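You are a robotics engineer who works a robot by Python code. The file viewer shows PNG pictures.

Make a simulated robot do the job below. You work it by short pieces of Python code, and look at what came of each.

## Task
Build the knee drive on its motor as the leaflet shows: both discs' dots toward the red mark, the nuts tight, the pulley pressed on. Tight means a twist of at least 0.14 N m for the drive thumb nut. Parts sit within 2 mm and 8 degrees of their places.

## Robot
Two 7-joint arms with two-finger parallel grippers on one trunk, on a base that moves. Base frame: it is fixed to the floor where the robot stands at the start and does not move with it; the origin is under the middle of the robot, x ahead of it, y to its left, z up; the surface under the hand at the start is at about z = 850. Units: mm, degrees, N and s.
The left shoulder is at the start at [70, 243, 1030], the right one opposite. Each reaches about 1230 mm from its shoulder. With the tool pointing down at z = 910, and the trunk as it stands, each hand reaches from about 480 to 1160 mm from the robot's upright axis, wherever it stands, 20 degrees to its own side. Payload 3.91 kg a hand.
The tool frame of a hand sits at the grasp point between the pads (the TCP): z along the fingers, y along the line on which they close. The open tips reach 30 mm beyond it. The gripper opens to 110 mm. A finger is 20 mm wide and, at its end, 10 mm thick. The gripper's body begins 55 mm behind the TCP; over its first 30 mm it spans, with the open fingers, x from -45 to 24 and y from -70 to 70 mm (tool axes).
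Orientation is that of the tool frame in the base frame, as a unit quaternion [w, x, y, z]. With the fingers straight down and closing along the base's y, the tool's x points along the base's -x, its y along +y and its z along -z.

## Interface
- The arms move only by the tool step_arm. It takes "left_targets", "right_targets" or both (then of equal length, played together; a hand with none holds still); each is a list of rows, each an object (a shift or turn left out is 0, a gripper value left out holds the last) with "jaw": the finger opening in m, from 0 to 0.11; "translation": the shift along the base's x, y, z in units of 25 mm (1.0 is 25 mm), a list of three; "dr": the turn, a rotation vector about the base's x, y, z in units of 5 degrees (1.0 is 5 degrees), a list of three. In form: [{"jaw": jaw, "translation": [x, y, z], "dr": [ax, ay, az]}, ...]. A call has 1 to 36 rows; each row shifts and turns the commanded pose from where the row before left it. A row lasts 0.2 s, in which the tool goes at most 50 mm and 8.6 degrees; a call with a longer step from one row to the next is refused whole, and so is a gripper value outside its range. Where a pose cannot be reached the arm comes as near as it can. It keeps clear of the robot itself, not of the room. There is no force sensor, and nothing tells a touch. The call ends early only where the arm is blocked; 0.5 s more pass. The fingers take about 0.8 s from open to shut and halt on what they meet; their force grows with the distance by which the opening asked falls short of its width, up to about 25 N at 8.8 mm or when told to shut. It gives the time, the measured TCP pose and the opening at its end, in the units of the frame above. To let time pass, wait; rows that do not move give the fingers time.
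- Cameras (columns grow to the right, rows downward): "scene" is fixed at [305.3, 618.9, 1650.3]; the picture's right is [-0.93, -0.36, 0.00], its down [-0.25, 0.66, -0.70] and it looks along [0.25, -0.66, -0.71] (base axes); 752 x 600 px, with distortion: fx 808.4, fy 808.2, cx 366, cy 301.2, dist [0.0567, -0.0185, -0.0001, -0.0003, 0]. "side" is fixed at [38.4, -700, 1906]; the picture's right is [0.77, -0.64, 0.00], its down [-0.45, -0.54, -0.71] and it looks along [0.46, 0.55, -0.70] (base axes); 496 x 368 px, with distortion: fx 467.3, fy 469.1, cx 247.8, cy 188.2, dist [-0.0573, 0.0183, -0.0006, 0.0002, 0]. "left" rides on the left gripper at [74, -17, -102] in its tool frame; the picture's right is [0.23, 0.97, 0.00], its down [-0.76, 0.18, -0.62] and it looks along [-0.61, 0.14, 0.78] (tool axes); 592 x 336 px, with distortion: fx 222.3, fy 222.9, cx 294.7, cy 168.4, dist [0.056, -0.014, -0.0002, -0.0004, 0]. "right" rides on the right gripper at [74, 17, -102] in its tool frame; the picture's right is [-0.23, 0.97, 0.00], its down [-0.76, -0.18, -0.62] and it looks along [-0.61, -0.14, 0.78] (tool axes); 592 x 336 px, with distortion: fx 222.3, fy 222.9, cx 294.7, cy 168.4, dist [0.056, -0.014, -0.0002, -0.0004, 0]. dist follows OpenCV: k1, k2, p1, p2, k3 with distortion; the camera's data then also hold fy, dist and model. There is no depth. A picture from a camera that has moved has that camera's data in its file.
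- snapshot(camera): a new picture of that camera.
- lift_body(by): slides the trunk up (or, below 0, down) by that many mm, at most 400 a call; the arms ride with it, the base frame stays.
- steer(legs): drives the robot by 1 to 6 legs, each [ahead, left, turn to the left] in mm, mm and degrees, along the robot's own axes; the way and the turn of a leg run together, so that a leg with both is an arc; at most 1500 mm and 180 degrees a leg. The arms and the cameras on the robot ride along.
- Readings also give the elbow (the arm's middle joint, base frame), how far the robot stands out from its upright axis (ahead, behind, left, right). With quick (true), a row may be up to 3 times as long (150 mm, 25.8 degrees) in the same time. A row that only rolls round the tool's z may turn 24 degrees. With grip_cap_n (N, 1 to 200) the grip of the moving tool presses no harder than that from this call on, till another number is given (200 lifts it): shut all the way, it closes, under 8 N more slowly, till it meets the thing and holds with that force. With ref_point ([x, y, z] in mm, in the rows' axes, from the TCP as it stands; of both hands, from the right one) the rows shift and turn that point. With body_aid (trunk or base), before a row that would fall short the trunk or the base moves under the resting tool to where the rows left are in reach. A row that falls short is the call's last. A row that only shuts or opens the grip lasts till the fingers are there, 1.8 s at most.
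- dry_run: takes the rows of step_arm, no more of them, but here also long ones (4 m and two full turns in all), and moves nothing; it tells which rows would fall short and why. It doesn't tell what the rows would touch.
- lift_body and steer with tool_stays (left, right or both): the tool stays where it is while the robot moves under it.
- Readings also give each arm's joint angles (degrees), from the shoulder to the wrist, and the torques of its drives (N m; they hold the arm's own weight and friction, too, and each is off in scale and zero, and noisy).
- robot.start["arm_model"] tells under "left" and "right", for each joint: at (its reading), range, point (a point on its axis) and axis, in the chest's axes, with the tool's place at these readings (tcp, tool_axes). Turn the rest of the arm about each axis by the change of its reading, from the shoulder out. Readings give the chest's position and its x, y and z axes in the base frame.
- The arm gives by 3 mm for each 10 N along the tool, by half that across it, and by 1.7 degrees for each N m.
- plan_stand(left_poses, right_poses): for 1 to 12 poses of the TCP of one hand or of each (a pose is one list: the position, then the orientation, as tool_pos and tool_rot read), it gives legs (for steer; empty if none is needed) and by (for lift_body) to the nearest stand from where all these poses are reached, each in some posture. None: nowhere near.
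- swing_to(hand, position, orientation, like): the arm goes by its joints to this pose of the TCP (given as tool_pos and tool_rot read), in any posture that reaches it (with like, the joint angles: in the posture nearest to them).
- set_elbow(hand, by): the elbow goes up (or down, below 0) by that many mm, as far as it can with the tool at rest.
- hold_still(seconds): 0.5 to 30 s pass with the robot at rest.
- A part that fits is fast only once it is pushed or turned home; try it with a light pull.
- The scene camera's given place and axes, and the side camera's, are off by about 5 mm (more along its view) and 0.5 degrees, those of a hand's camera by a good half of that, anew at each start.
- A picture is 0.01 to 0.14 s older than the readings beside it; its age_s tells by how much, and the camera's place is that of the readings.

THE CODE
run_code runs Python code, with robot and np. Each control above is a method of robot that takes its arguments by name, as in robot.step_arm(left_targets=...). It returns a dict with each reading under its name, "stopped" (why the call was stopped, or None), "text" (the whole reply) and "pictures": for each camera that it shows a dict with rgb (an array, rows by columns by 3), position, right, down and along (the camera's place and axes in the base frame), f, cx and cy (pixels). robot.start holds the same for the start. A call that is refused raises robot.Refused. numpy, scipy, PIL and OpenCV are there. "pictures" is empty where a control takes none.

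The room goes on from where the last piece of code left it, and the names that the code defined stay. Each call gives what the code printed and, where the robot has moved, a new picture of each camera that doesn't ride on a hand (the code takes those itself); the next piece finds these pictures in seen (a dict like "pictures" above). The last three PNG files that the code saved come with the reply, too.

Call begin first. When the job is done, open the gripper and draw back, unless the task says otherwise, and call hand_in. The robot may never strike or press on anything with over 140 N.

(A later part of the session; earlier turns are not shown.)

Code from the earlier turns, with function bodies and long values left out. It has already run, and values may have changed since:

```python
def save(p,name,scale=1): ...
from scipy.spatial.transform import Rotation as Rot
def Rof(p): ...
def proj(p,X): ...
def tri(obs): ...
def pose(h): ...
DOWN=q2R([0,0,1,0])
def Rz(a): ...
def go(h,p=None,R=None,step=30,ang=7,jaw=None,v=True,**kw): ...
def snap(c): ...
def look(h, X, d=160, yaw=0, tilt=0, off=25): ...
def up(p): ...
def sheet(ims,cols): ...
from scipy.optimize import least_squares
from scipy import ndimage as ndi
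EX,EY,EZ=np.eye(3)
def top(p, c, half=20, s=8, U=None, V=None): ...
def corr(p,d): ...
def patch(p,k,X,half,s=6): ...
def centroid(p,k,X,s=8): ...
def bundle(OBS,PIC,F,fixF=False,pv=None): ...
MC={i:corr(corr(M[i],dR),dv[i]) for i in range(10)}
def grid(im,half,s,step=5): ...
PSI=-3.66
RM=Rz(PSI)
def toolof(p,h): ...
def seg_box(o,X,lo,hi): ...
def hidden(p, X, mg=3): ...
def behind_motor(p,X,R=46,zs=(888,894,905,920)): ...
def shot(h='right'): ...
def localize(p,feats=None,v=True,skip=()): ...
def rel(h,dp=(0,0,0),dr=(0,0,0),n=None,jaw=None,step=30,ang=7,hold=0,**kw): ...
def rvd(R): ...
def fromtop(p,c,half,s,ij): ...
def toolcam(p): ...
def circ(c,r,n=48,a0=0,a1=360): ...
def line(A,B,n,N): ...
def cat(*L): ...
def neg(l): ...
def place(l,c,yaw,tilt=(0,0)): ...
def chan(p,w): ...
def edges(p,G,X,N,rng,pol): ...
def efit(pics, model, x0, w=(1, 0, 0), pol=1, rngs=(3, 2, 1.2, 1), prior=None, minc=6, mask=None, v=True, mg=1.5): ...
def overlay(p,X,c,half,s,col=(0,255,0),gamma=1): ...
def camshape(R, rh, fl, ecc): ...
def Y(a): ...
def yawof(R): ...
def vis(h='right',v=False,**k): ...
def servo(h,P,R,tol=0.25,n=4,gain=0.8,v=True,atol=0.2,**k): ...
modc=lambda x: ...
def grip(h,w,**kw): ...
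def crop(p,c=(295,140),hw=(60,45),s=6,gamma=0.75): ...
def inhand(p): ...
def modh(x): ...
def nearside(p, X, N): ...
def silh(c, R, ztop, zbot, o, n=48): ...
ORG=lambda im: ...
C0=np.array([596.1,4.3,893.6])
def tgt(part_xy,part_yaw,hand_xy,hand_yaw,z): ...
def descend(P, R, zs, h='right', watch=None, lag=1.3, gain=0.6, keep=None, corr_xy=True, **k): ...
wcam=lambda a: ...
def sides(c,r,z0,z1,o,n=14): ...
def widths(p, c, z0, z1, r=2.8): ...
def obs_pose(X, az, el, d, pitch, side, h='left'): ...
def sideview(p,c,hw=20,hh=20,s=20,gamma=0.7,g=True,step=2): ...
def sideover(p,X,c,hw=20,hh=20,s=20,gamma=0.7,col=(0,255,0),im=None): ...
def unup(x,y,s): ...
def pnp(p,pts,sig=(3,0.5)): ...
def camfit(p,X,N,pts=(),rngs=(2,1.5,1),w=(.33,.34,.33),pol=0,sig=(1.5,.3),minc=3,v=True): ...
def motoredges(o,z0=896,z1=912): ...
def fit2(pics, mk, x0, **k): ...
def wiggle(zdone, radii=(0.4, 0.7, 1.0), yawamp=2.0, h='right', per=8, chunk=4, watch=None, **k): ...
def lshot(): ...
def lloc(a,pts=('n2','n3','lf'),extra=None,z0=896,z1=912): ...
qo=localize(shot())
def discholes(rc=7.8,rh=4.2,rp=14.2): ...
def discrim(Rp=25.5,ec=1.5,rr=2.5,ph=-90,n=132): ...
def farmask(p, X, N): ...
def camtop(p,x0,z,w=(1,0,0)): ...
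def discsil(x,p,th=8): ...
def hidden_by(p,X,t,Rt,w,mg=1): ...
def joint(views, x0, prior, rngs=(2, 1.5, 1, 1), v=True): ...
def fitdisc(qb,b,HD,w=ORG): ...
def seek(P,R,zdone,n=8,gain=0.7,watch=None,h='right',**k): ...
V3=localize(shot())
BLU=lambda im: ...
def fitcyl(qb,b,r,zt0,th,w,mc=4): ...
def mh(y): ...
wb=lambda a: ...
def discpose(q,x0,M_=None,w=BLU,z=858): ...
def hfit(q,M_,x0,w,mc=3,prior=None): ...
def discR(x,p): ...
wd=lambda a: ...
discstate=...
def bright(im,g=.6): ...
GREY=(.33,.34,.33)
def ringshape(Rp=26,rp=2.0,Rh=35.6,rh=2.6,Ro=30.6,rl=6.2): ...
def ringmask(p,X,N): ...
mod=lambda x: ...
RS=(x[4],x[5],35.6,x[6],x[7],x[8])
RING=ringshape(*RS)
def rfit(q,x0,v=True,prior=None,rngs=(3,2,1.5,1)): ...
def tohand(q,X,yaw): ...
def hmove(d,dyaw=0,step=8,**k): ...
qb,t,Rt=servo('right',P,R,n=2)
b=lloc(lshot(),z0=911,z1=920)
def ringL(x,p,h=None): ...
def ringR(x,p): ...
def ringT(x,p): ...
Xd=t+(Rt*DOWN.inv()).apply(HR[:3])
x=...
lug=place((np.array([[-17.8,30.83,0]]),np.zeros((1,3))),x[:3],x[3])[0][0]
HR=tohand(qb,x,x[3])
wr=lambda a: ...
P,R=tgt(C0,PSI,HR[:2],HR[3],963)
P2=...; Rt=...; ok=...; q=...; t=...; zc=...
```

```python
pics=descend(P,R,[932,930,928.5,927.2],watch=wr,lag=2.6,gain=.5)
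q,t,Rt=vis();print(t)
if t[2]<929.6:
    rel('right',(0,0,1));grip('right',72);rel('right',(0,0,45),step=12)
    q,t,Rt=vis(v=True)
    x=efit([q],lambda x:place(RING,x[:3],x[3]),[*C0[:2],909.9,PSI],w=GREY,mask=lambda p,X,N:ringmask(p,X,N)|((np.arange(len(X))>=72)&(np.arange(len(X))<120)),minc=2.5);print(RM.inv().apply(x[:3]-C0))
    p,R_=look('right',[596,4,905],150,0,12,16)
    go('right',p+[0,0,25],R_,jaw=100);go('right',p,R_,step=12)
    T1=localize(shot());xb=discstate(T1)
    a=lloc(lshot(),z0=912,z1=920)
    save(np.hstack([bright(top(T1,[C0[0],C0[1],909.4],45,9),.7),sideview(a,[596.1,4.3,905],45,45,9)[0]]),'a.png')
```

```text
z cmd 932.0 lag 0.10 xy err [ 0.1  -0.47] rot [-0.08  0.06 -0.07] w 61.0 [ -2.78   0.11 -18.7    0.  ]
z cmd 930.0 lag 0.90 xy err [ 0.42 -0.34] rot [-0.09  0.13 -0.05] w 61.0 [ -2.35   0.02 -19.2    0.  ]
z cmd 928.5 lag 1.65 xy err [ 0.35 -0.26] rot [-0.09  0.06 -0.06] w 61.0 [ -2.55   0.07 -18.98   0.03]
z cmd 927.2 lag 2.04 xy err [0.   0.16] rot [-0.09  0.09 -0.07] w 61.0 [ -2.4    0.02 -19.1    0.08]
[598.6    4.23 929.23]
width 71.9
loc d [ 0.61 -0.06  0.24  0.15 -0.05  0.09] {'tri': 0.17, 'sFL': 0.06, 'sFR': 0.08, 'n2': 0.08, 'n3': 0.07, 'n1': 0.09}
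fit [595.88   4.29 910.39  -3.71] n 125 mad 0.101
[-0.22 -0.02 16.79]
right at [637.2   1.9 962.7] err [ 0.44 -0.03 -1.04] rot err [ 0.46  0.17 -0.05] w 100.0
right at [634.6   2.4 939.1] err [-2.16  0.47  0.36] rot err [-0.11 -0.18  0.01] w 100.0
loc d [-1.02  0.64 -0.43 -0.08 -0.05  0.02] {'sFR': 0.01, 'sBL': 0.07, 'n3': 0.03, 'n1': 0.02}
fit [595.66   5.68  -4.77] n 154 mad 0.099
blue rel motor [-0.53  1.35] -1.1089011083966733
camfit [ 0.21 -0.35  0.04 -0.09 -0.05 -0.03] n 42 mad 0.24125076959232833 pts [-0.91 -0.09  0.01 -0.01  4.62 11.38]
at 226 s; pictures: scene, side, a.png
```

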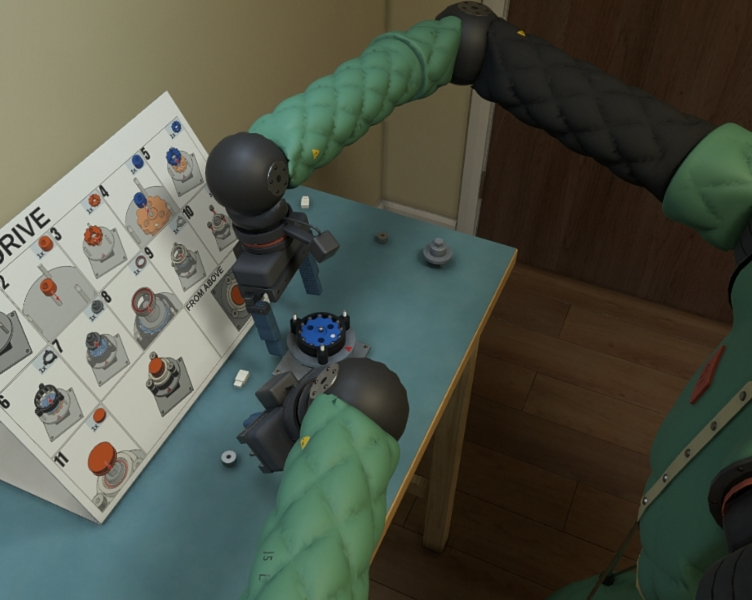

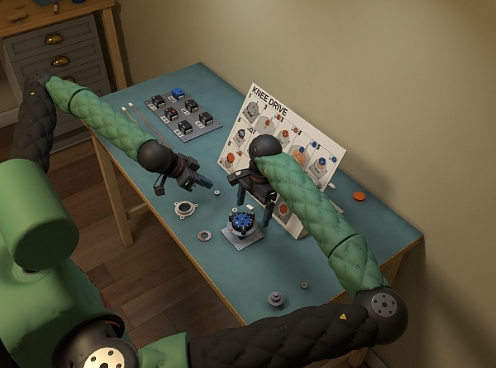

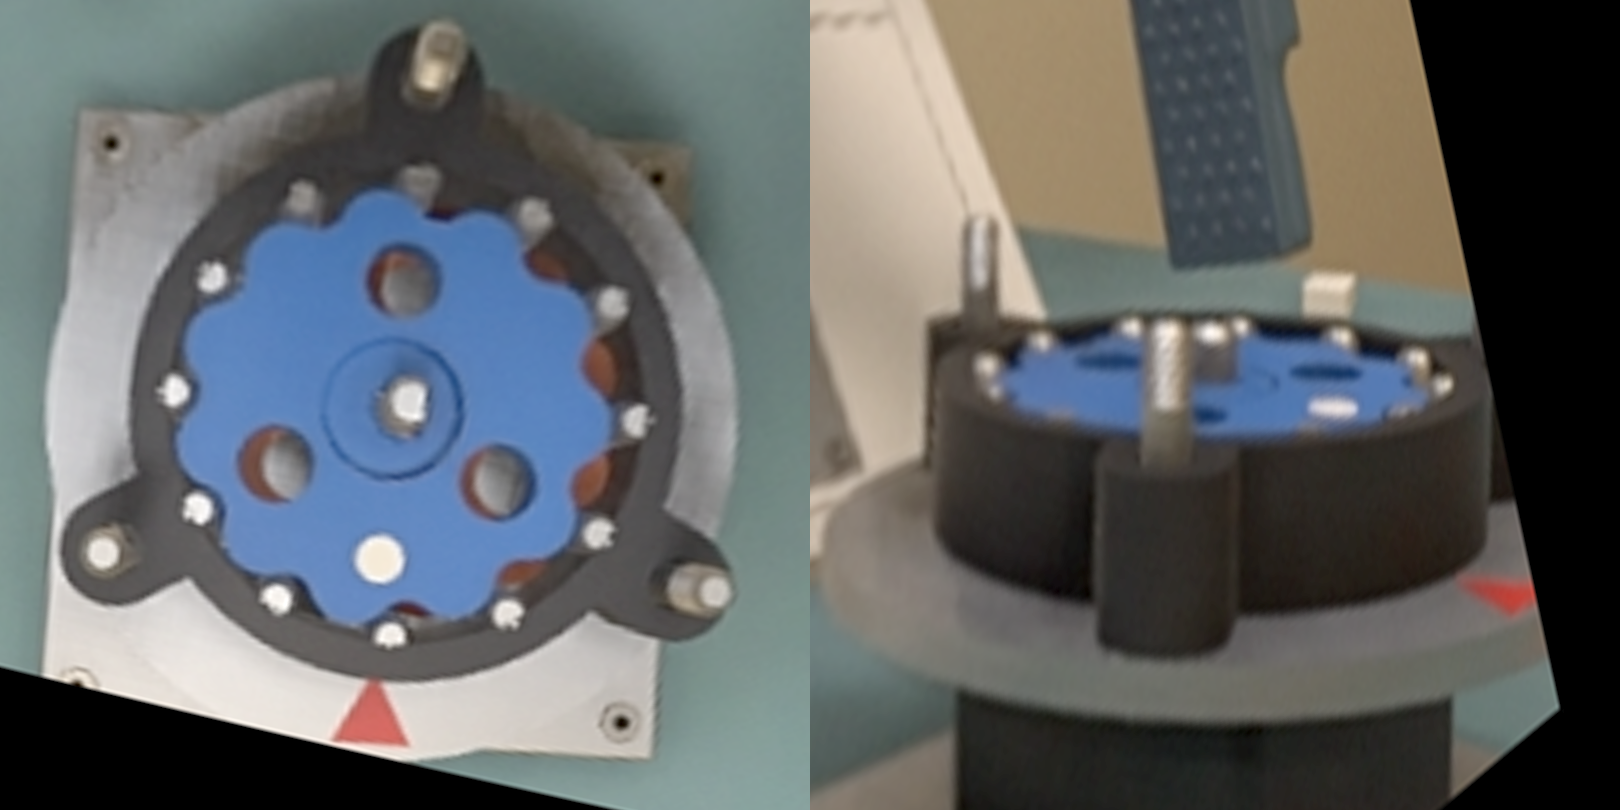

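```python
rel('right',(0,0,45))
go('right',[560,-150,990],Y(0),jaw=110)
H={}
H[0]=localize(shot())
X,er=tri([(H[0],proj(H[0],[520,-237,880])),(qo,(265/2,205/2))]);
p,R_=look('right',[517,-234,885],150,0,8,14);print(p)
go('right',p+[0,0,30],R_);go('right',p,R_,step=12)
H[1]=localize(shot())
save(bright(H[0]['rgb'],.8),'a.png',2);save(bright(H[1]['rgb'],.8),'b.png',2)
save(grid(bright(top(H[1],[517,-234,885],30,14),.7),30,14,5),'c.png')
```

```text
right at [ 560.7 -148.5  991.2] err [0.7 1.5 1.2] rot err [ 0.   -0.11  0.  ] w 109.9
loc d [ 0.29 -0.51 -1.3  -0.07  0.07  0.04] {'tri': 0.13, 'sFL': 0.03, 'sFR': 0.06, 'n2': 0.13, 'n1': 0.03}
[ 560.48 -236.07  922.13]
right at [ 559.4 -236.5  951. ] err [-1.08 -0.43 -1.13] rot err [-0.23  0.02  0.02] w 109.9
right at [ 561.1 -235.6  922.1] err [ 0.62  0.47 -0.03] rot err [ 0.1   0.26 -0.24] w 109.9
loc d [ 2.25  0.61 -0.01 -0.08  0.11 -0.  ] {'n1': 0.02}
at 231 s; pictures: scene, side, a.png, b.png, c.png
```

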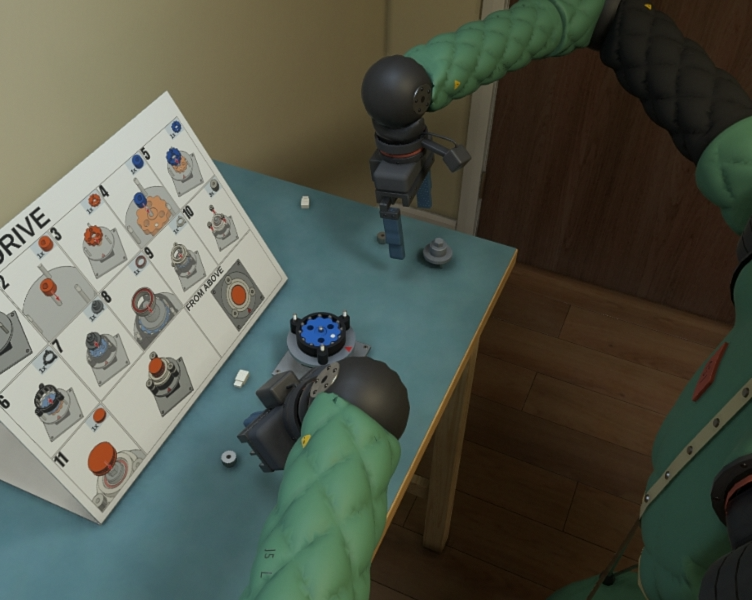

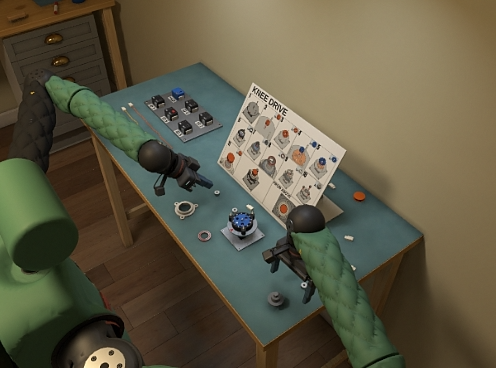

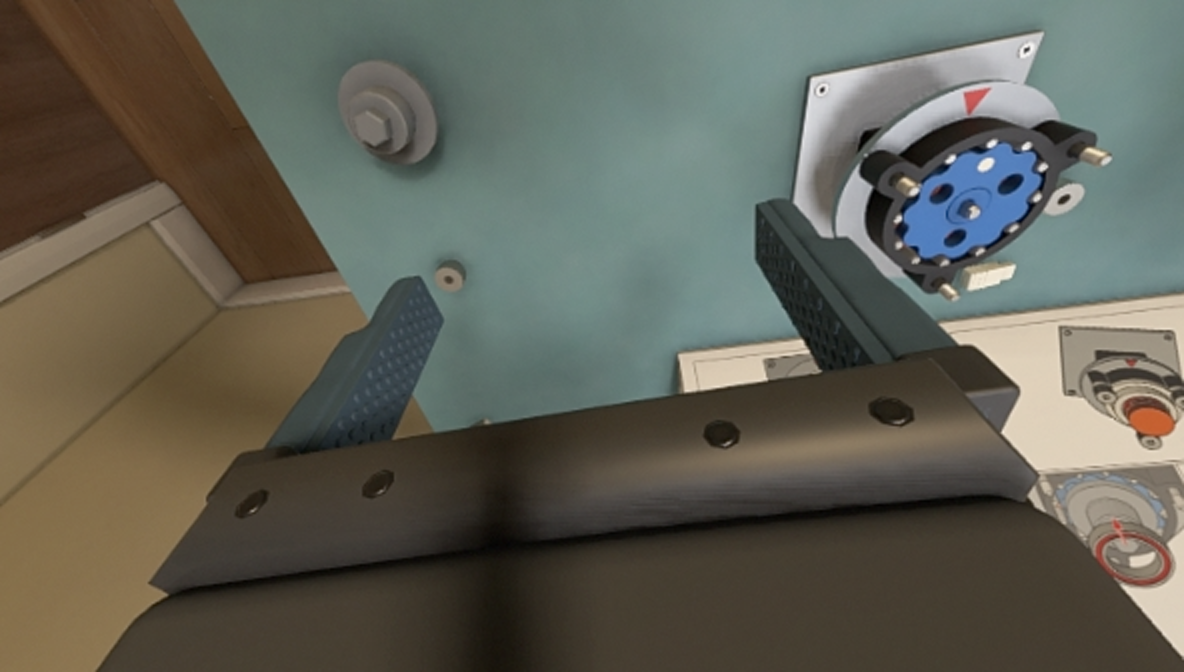

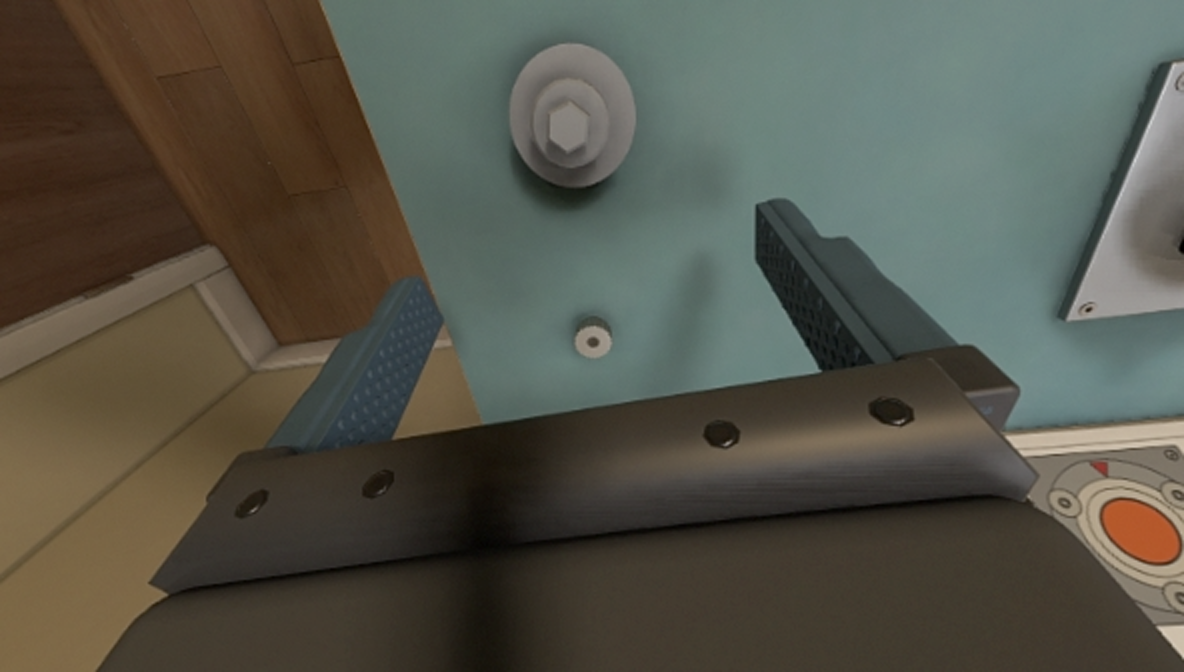

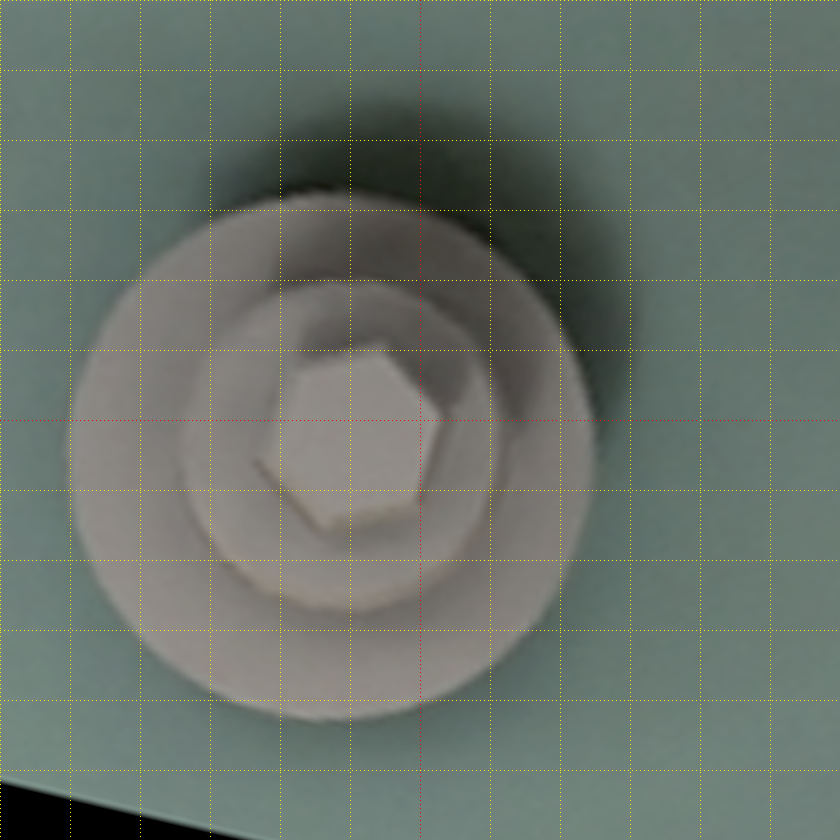

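```python
HC=np.array([514.8,-228.5])
ims=[]
for p in (V3,qo,MC[1]):
    im,U=sideview(p,[*HC,875],30,32,9,.6);print(p['position'],U)
    for z in range(850,906,10): im[int((875+32-z)*9),::5]=(255,255,0)
    im[::5,270]=(255,0,0);ims.append(im)
save(np.hstack(ims),'a.png')
print(tri([(H[0],(371/2,127/2)),(H[1],(568/2,127/2)),(V3,(87/2,400/2)),(qo,(239/2,224/2))]))
```

```text
[ 446.28  -19.94 1016.02] [-0.95 -0.31  0.  ]
[ 471.32  -85.91 1049.79] [-0.96 -0.29  0.  ]
[ 592.51   26.48 1093.16] [-0.96  0.29  0.  ]
(array([ 514.94, -228.14,  890.85]), [array([-0.5,  0.2]), array([ 0.5, -1. ]), array([-0.3, -1.1]), array([0.9, 1.5])])
at 231 s; pictures: a.png
```

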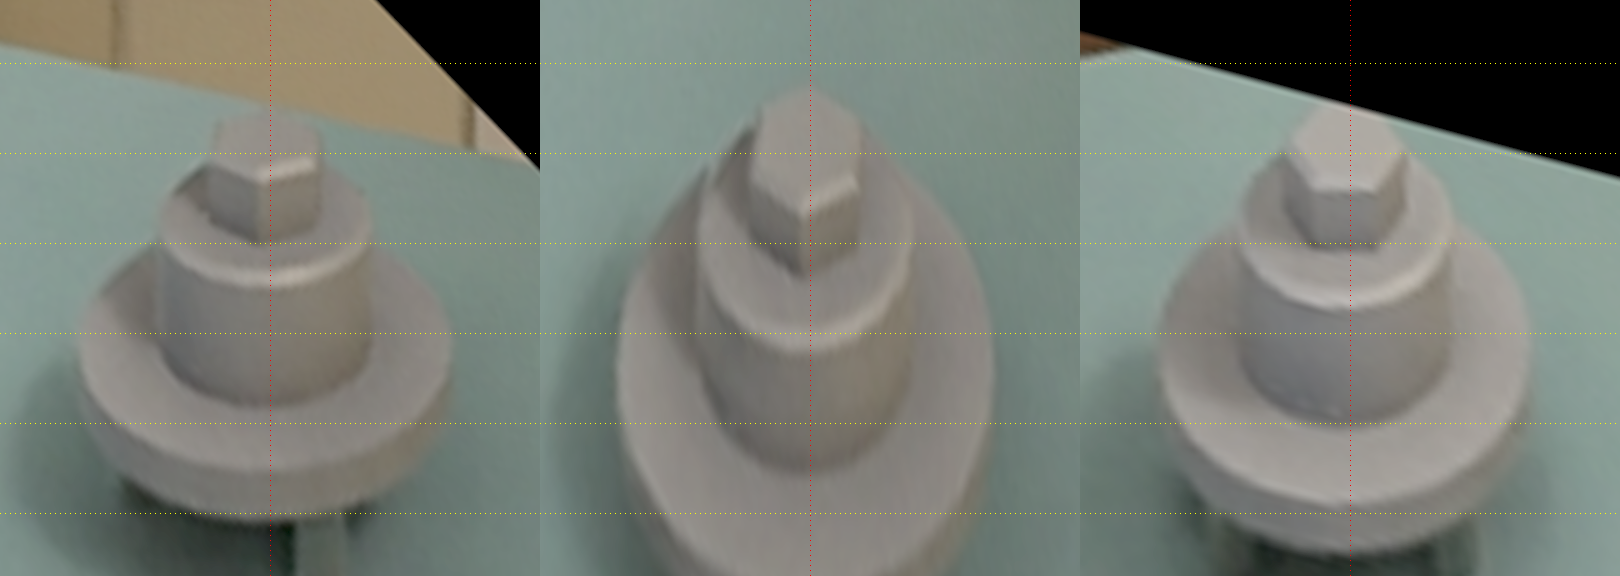

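```python
def hexa(a,z,n=5):
    L=[]
    for k in range(6):
        nn=np.array([np.cos(k*np.pi/3),np.sin(k*np.pi/3),0]);tt=np.array([-nn[1],nn[0],0])*a*0.42
        L.append(line(nn*a-tt+[0,0,z],nn*a+tt+[0,0,z],n,nn))
    return cat(*L)
def hubmodel(x,p):
    # x: cx,cy,yaw,ztop,zboss,zfl,zfb,a,rb,rf
    o=p['position'];Xh,Nh=place(hexa(x[7],0),[x[0],x[1],x[3]],x[2]);Xb,Nb=circ([x[0],x[1],x[4]],x[8],36);Xf,Nf=circ([x[0],x[1],x[5]],x[9],48);Xg,Ng=circ([x[0],x[1],x[6]],x[9],48)
    X,N=cat((Xh,Nh),(Xb,Nb),(Xf,Nf),(Xg,Ng))
    d=(X-o)[:,:2];c=(d*N[:,:2]).sum(1)/np.linalg.norm(d,axis=1);k=np.ones(len(X),bool)
    steep=np.hypot(*(o[:2]-x[:2]))<40
    if not steep:
        k[30:66]=c[30:66]<.5;k[66:114]=c[66:114]<.5
    k[114:]=(c[114:]<-.6)&(not steep)
    return X,N,k
x=joint([(p,hubmodel,GREY,0,1.5) for p in(H[0],H[1],V3,qo)],[514.8,-228.3,14,891,883,869.5,864,5.4,11.6,20.5],[9]*10,rngs=(2,1.5,1,1))
HUB=x.copy()
save(np.hstack([overlay(H[1],hubmodel(x,H[1])[0][:114],[*HC,885],25,12,gamma=.7),sideover(V3,hubmodel(x,V3)[0][hubmodel(x,V3)[2]],[*HC,875],25,25,12,.6)]),'a.png')
rel('right',(0,0,30))
go('right',[HUB[0],HUB[1],935],Y(-23),jaw=40,step=15)
```

```text
joint [ 515.37 -228.83   13.65  890.2   882.39  869.5   864.56    5.83   11.93   20.73] [83, 100, 91, 94] mad 0.197
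right at [ 516.5 -227.9  934.3] err [ 1.13  0.93 -0.7 ] rot err [-0.02 -0.11  0.04] w 39.8
at 233 s; pictures: scene, side, a.png
```

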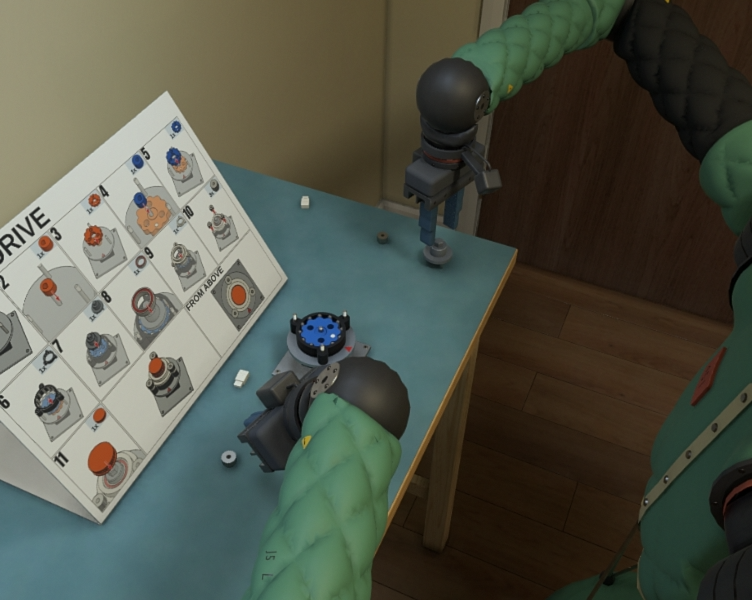

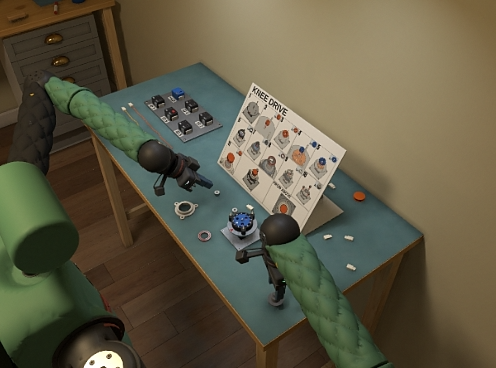

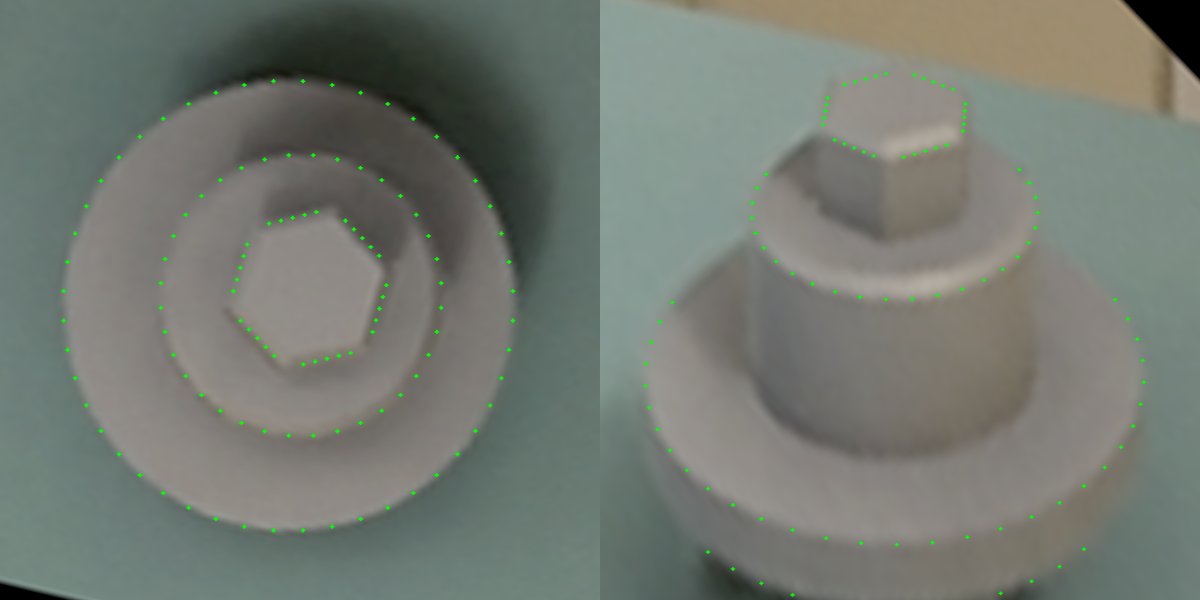

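```python
def hubx(y): return np.r_[y[0],y[1],y[3],HUB[3:7]-HUB[3]+y[2],HUB[7:]]
def hubfit(q,y0,prior=(9,9,.5,9),v=True,rngs=(3,2,1.5,1)):
    return joint([(inhand(q),lambda y,p:hubmodel(hubx(y),p),GREY,0,1.2)],y0,prior,rngs=rngs,v=v)
q,t,Rt=vis(v=True);y=hubfit(q,tohand(q,[HUB[0],HUB[1],HUB[3]],HUB[2]),rngs=(5,3,2,1));print(t,pose('right')[0])
hmove([y[0],y[1],-20])
q,t,Rt=vis();y=hubfit(q,[0,0,HUB[3]-t[2],y[3]]);print(t,pose('right')[0])
hmove([y[0],y[1],902.3-(t[2]+pose('right')[0][2])/2])
q,t,Rt=vis();y=hubfit(q,[0,0,HUB[3]-t[2],y[3]]);print(t,pose('right')[0])
save(overlay(inhand(q),hubmodel(hubx(y),inhand(q))[0],[0,0,-20],32,14,gamma=.6),'a.png')
```

```text
no features
joint [  0.49  -2.3  -45.96  32.67] [86] mad 0.108
[ 513.9  -229.37  935.34] [ 516.5 -227.9  934.3]
joint [ -0.23   0.65 -26.67  34.79] [82] mad 0.097
[ 515.34 -232.43  915.66] [ 515.4 -232.7  915.4]
no features
joint [ -0.18  -0.74 -12.52  27.79] [79] mad 0.115
[ 515.34 -230.31  903.83] [ 515.8 -231.2  903.2]
at 235 s; pictures: scene, side, a.png
```

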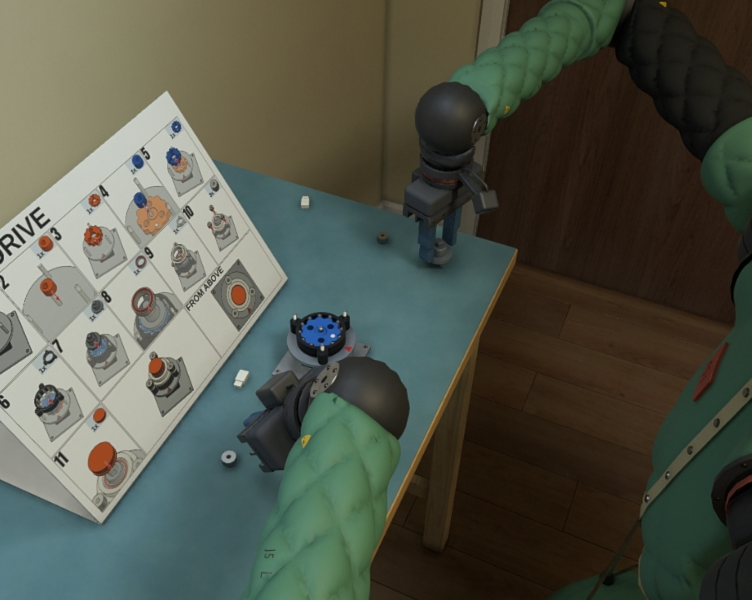

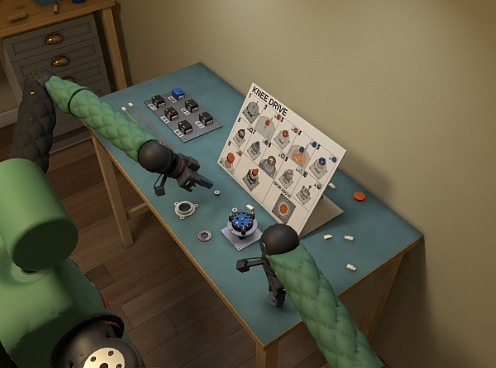

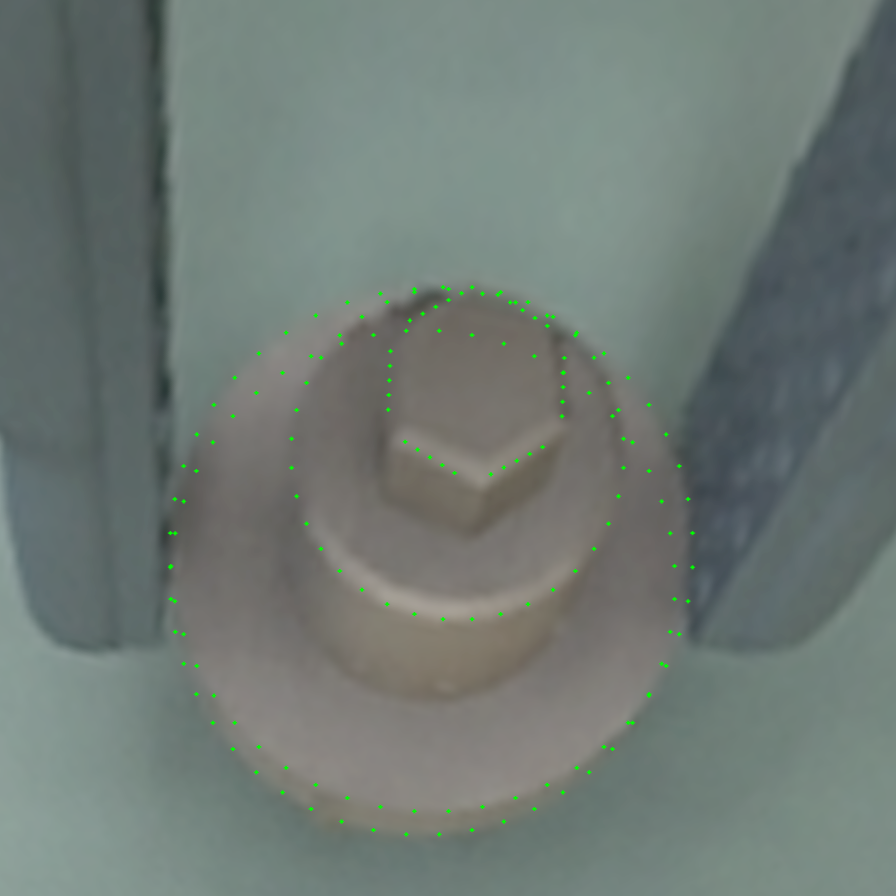

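```python
hmove([0,-0.5,-0.5])
grip('right',0,grip_cap_n=24)
rel('right',(0,0,30),step=10)
q=shot();y=hubfit(q,[0,0,-12.5,36.6],prior=(9,9,.5,1))
go('right',[520,-200,1000],Y(-41))
go('right',[596,4.3,995],Y(-41))
qb,t,Rt=servo('right',[596.1,4.3,982],Y(-41),n=2)
def lloc2(a): return lloc(a,z0=912,z1=920)
b=lloc2(lshot());print(t)
save(sideview(b,[596.1,4.3,935],40,40,14,.6)[0],'a.png');save(qb,'b.png',2)
```

```text
width 23.4
joint [  0.1    0.01 -12.32  36.42] [61] mad 0.113
right at [ 520.  -200.2  998.9] err [ 0.  -0.2 -1.1] rot err [-0.11  0.04 -0.07] w 23.4
right at [595.6   3.6 997.1] err [-0.4 -0.7  2.1] rot err [ 0.07 -0.15  0.04] w 22.5
servo 2 left over [0.48 0.22 0.02] [ 0.01  0.2  -0.08]
camfit [-0.02 -0.16 -0.   -0.04  0.    0.01] n 39 mad 0.2059098036805195 pts [-0.59  0.34  0.03 -0.02 -0.06  0.01]
[595.62   4.08 981.98]
at 242 s; pictures: scene, side, a.png, b.png
```

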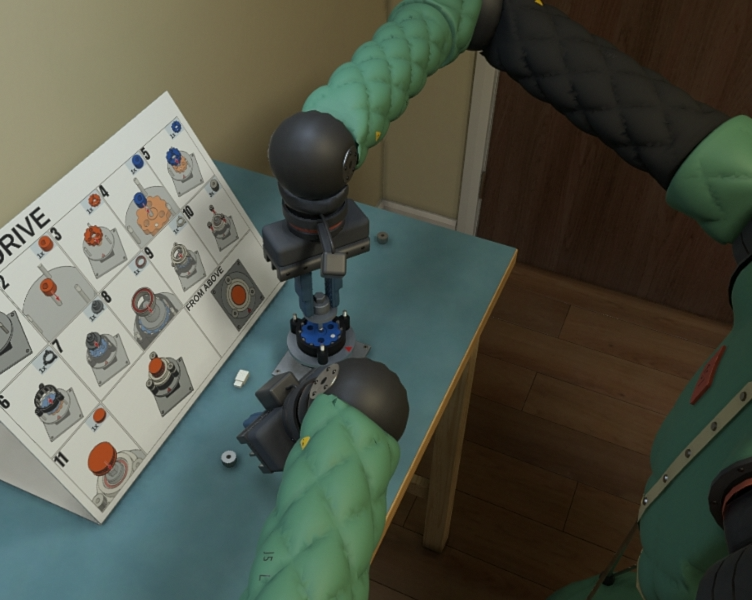

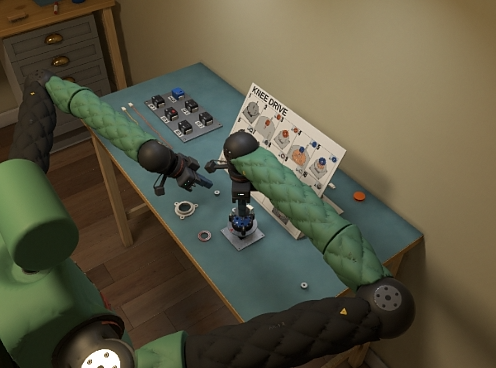

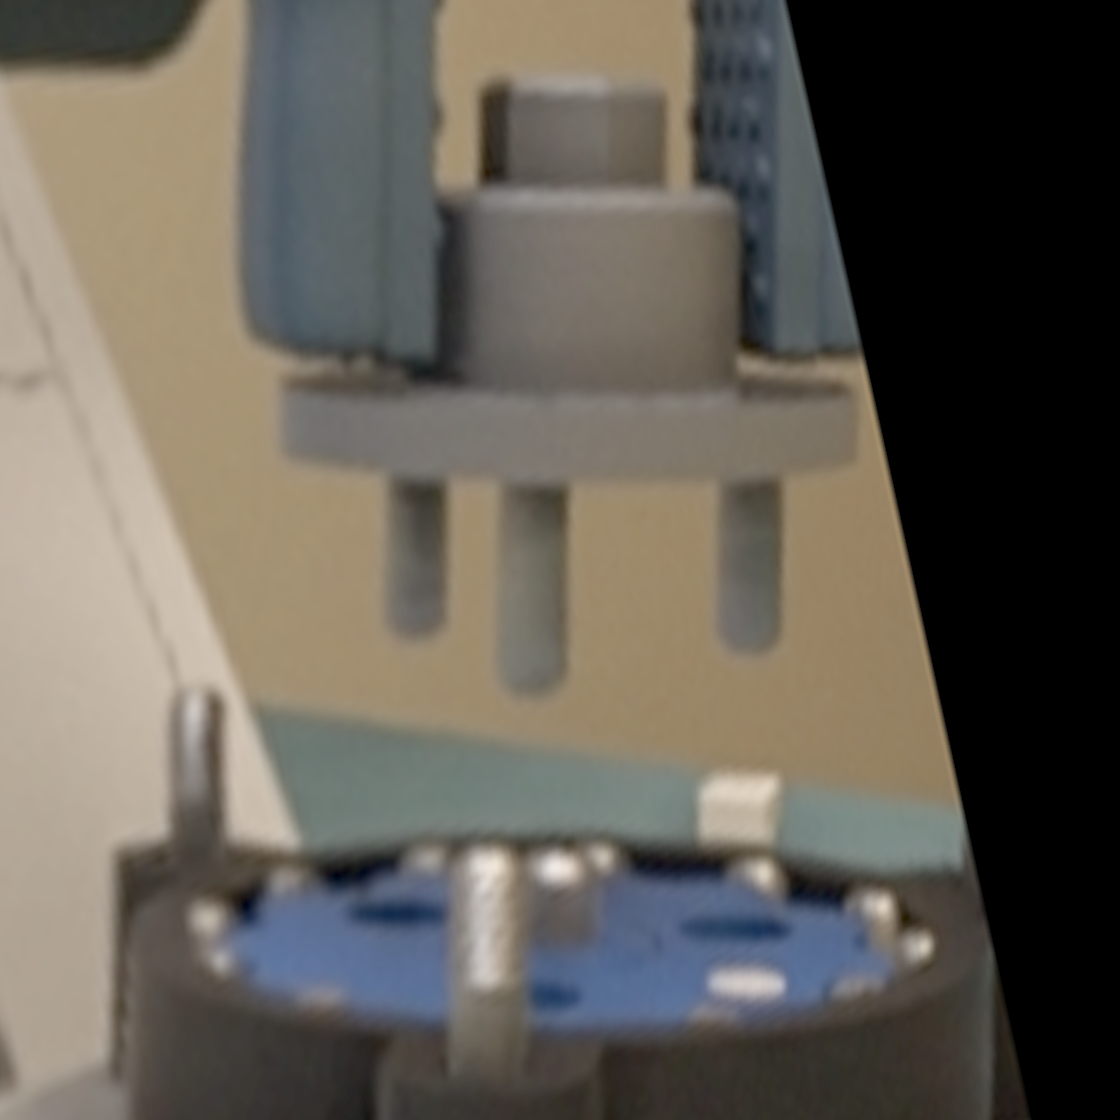

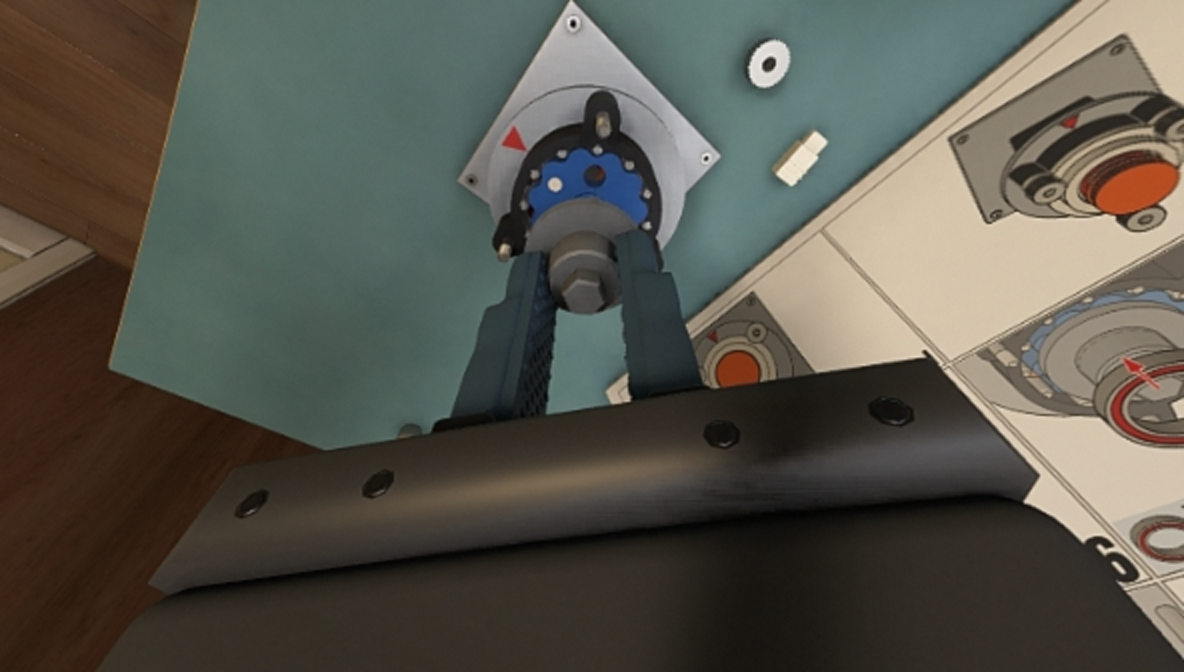

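```python
VW=[(qb,b)]
for yw in (0,45):
    q_,t_,R_=servo('right',[596.1,4.3,982],Y(yw),n=1);VW.append((q_,lloc2(lshot())))
def viewinhand(q,b):
    # left picture with its camera expressed in the right hand's frame
    t,Rt=toolof(q,'right');Rh=(Rt*DOWN.inv());c=dict(b);c['position']=Rh.inv().apply(b['position']-t);c['right'],c['down'],c['along']=Rof(b)@Rh.as_matrix();c.pop('hand');return c
LH=[viewinhand(*v) for v in VW]
YEL=lambda im:im[...,2]-im[...,0]
def pinedges(x,p):
    # x: cx,cy,ztip,yaw,tx,ty,rpin,Rc,bias
    o=p['position'];d=(x[:2]-o[:2]);d/=np.linalg.norm(d);U=np.array([-d[1],d[0],0]);Rr=Rot.from_rotvec(np.radians([x[4],x[5],0]))*Rz(x[3]);c=x[:3]+U*x[8];L=[]
    for a in np.radians([0,120,240]):
        A=c+Rr.apply([x[7]*np.cos(a),x[7]*np.sin(a),2.5]);B=A+Rr.apply([0,0,8])
        for s in(1,-1):L.append(line(A+s*U*x[6],B+s*U*x[6],6,s*U))
    for s in(1,-1):L.append(line(c+Rr.apply([0,0,15.8])+s*U*x[9],c+Rr.apply([0,0,18.3])+s*U*x[9],4,s*U))
    return cat(*L)
def fitpins(x0):
    x=np.array(x0,float);x00=x.copy();Gs=[chan(p,YEL) for p in LH]
    for rng in(2.5,2,1.5,1):
        D=[]
        for p,G in zip(LH,Gs):
            X,N=pinedges(x,p);uv=proj(p,X);n2=proj(p,X+.1*N)-uv;n2/=np.linalg.norm(n2,axis=1)[:,None]
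            m,n2,sc=edges2(p,G,X,N,np.tile(EZ,(len(X),1)),rng,1);D.append((m,n2,(sc>5)&(uv[:,0]>4)))
        s=least_squares(lambda x:np.r_[np.concatenate([((proj(p,pinedges(x,p)[0])-m)*n2).sum(1)[ok] for p,(m,n2,ok) in zip(LH,D)]),(x-x00)/np.array([9,9,.01,9,3,3,9,9,.5,1])*.2],x,loss='cauchy',f_scale=.3);x=s.x
    print(x,[d[2].sum() for d in D],np.median(abs(s.fun)));return x
def edges2(p,G,X,N,T,rng,pol):
    uv=proj(p,X);t2=proj(p,X+0.1*T)-uv;n2=np.c_[t2[:,1],-t2[:,0]];n2/=np.linalg.norm(n2,axis=1)[:,None]
    n2*=np.sign(((proj(p,X+0.1*N)-uv)*n2).sum(1))[:,None]
    s=np.arange(-rng-1,rng+1.01,0.05);P=uv[:,None]+s[None,:,None]*n2[:,None]
    val=ndi.gaussian_filter1d(ndi.map_coordinates(G,[P[...,1],P[...,0]],order=3,mode='nearest'),6,axis=1,order=1)*20
    sc=((-val*pol) if pol else abs(val))[:,20:-20];s=s[20:-20];j=np.argmax(sc,axis=1)
    return uv+s[j][:,None]*n2,n2,sc[np.arange(len(j)),j]*((j>0)&(j<len(s)-1))
xp=fitpins([0,0,-52.5,36.5,0,0,2.25,14.34,0,20.6])
save(np.hstack([sideover(p,pinedges(xp,p)[0],[0,0,-40],24,20,11) for p in LH]),'a.png')
```

```text
servo 1 left over [ 0.32  0.38 -0.59] [ 0.13 -0.15  8.31]
camfit [-0.11 -0.12 -0.06 -0.04  0.02  0.02] n 39 mad 0.21788787863530726 pts [-0.58  0.33  0.03 -0.03 -0.11 -0.03]
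servo 1 left over [0.56 0.32 0.51] [ 0.12 -0.18 10.75]
camfit [ 0.03  0.12  0.02  0.03  0.   -0.02] n 35 mad 0.16784221567489918 pts [ 0.01 -0.   -0.01 -0.   -0.04 -0.04]
[ -0.16  -0.35 -52.5   35.14   0.77   0.12   2.35  14.36   0.43  20.66] [np.int64(40), np.int64(28), np.int64(40)] 0.10367161397458637
at 245 s; pictures: scene, side, a.png
```

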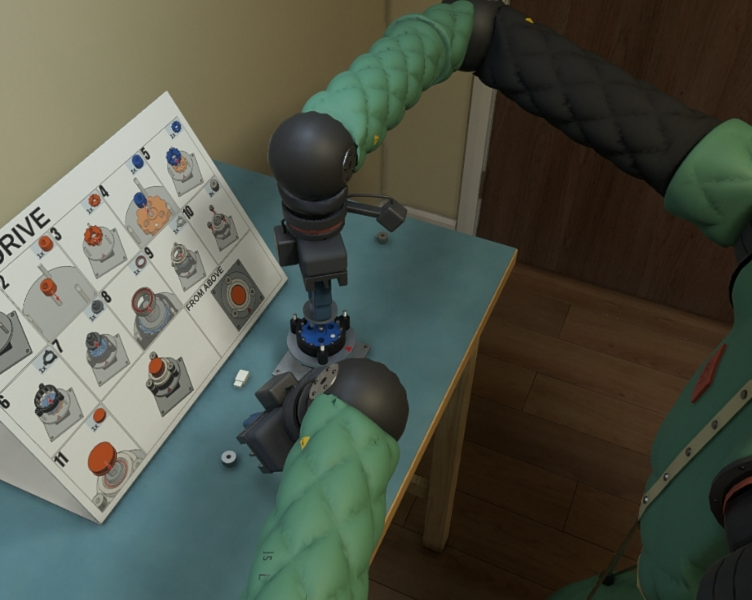

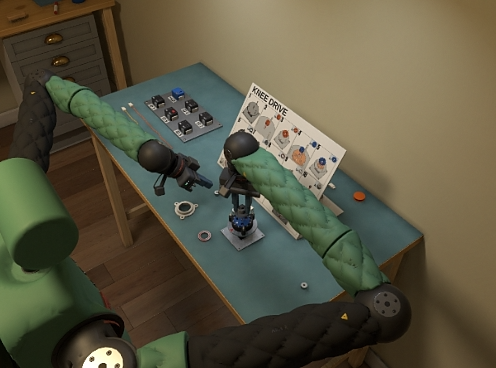

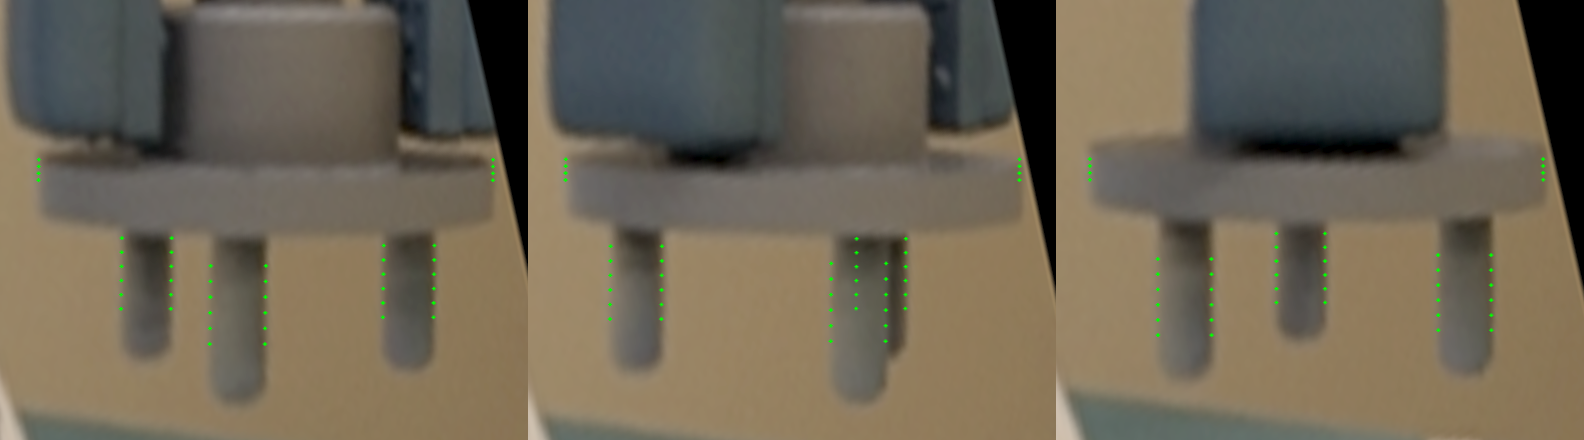

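```python
go('right',[596,4.3,982],Y(-39.2))
P,R=tgt(C0+RM.apply([-.12,-.05,0]),-4.1,(0.1,-0.12),35.15,968);print(P,yawof(R))
rel('right',(0,0,-12));servo('right',P,R,n=2)
YH=np.array([0.1,0,-12.1,35.2])
wh=lambda a:hubfit(a,YH,prior=(9,9,.01,.01),v=False,rngs=(1.5,1))[:2]
zc=961.9
pics=descend(P,R,[zc+3,zc+1,zc-.5,zc-2,zc-3.5,956,954.5,953,951.5],watch=wh,lag=2.2,gain=.5)
q=pics[-1];b=lshot()
save(np.hstack([crop(q,hw=(50,50),s=6),sideview(b,[596.1,4.3,920],30,20,15,.6)[0]]),'a.png')
```

```text
right at [596.4   5.5 980.6] err [ 0.4  1.2 -1.4] rot err [ 0.22  0.29 -0.21] w 22.5
[595.98   4.41 968.  ] -39.25
servo 2 left over [ 0.19 -0.35 -0.91] [ 0.21  0.25 -0.01]
z cmd 964.9 lag -0.07 xy err [-0.65  0.05] rot [-0.11 -0.37  0.06] w 22.5 [-0.04  0.07]
z cmd 962.9 lag -0.56 xy err [-0.12  0.04] rot [-0.07 -0.34  0.06] w 22.5 [-0.09  0.06]
z cmd 961.4 lag -0.42 xy err [0.17 0.28] rot [-0.1  -0.3   0.03] w 22.5 [-0.06  0.07]
z cmd 959.9 lag -0.64 xy err [-0.31 -0.38] rot [-0.18 -0.29  0.02] w 22.5 [-0.05  0.06]
z cmd 958.4 lag -0.59 xy err [ 0.23 -0.34] rot [-0.09 -0.3   0.04] w 22.5 [-0.05  0.06]
z cmd 956.0 lag -0.64 xy err [0.4  0.42] rot [-0.22 -0.26  0.02] w 22.5 [-0.06  0.07]
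z cmd 954.5 lag 0.15 xy err [-0.13 -0.33] rot [-0.21 -0.36  0.06] w 22.5 [-0.07  0.06]
z cmd 953.0 lag 0.06 xy err [-0.04  0.6 ] rot [-0.18 -0.31  0.05] w 22.5 [-0.05  0.06]
z cmd 951.5 lag 0.65 xy err [-0.37  0.27] rot [-0.14 -0.41  0.07] w 22.5 [-0.04  0.06]
at 254 s; pictures: scene, side, a.png
```

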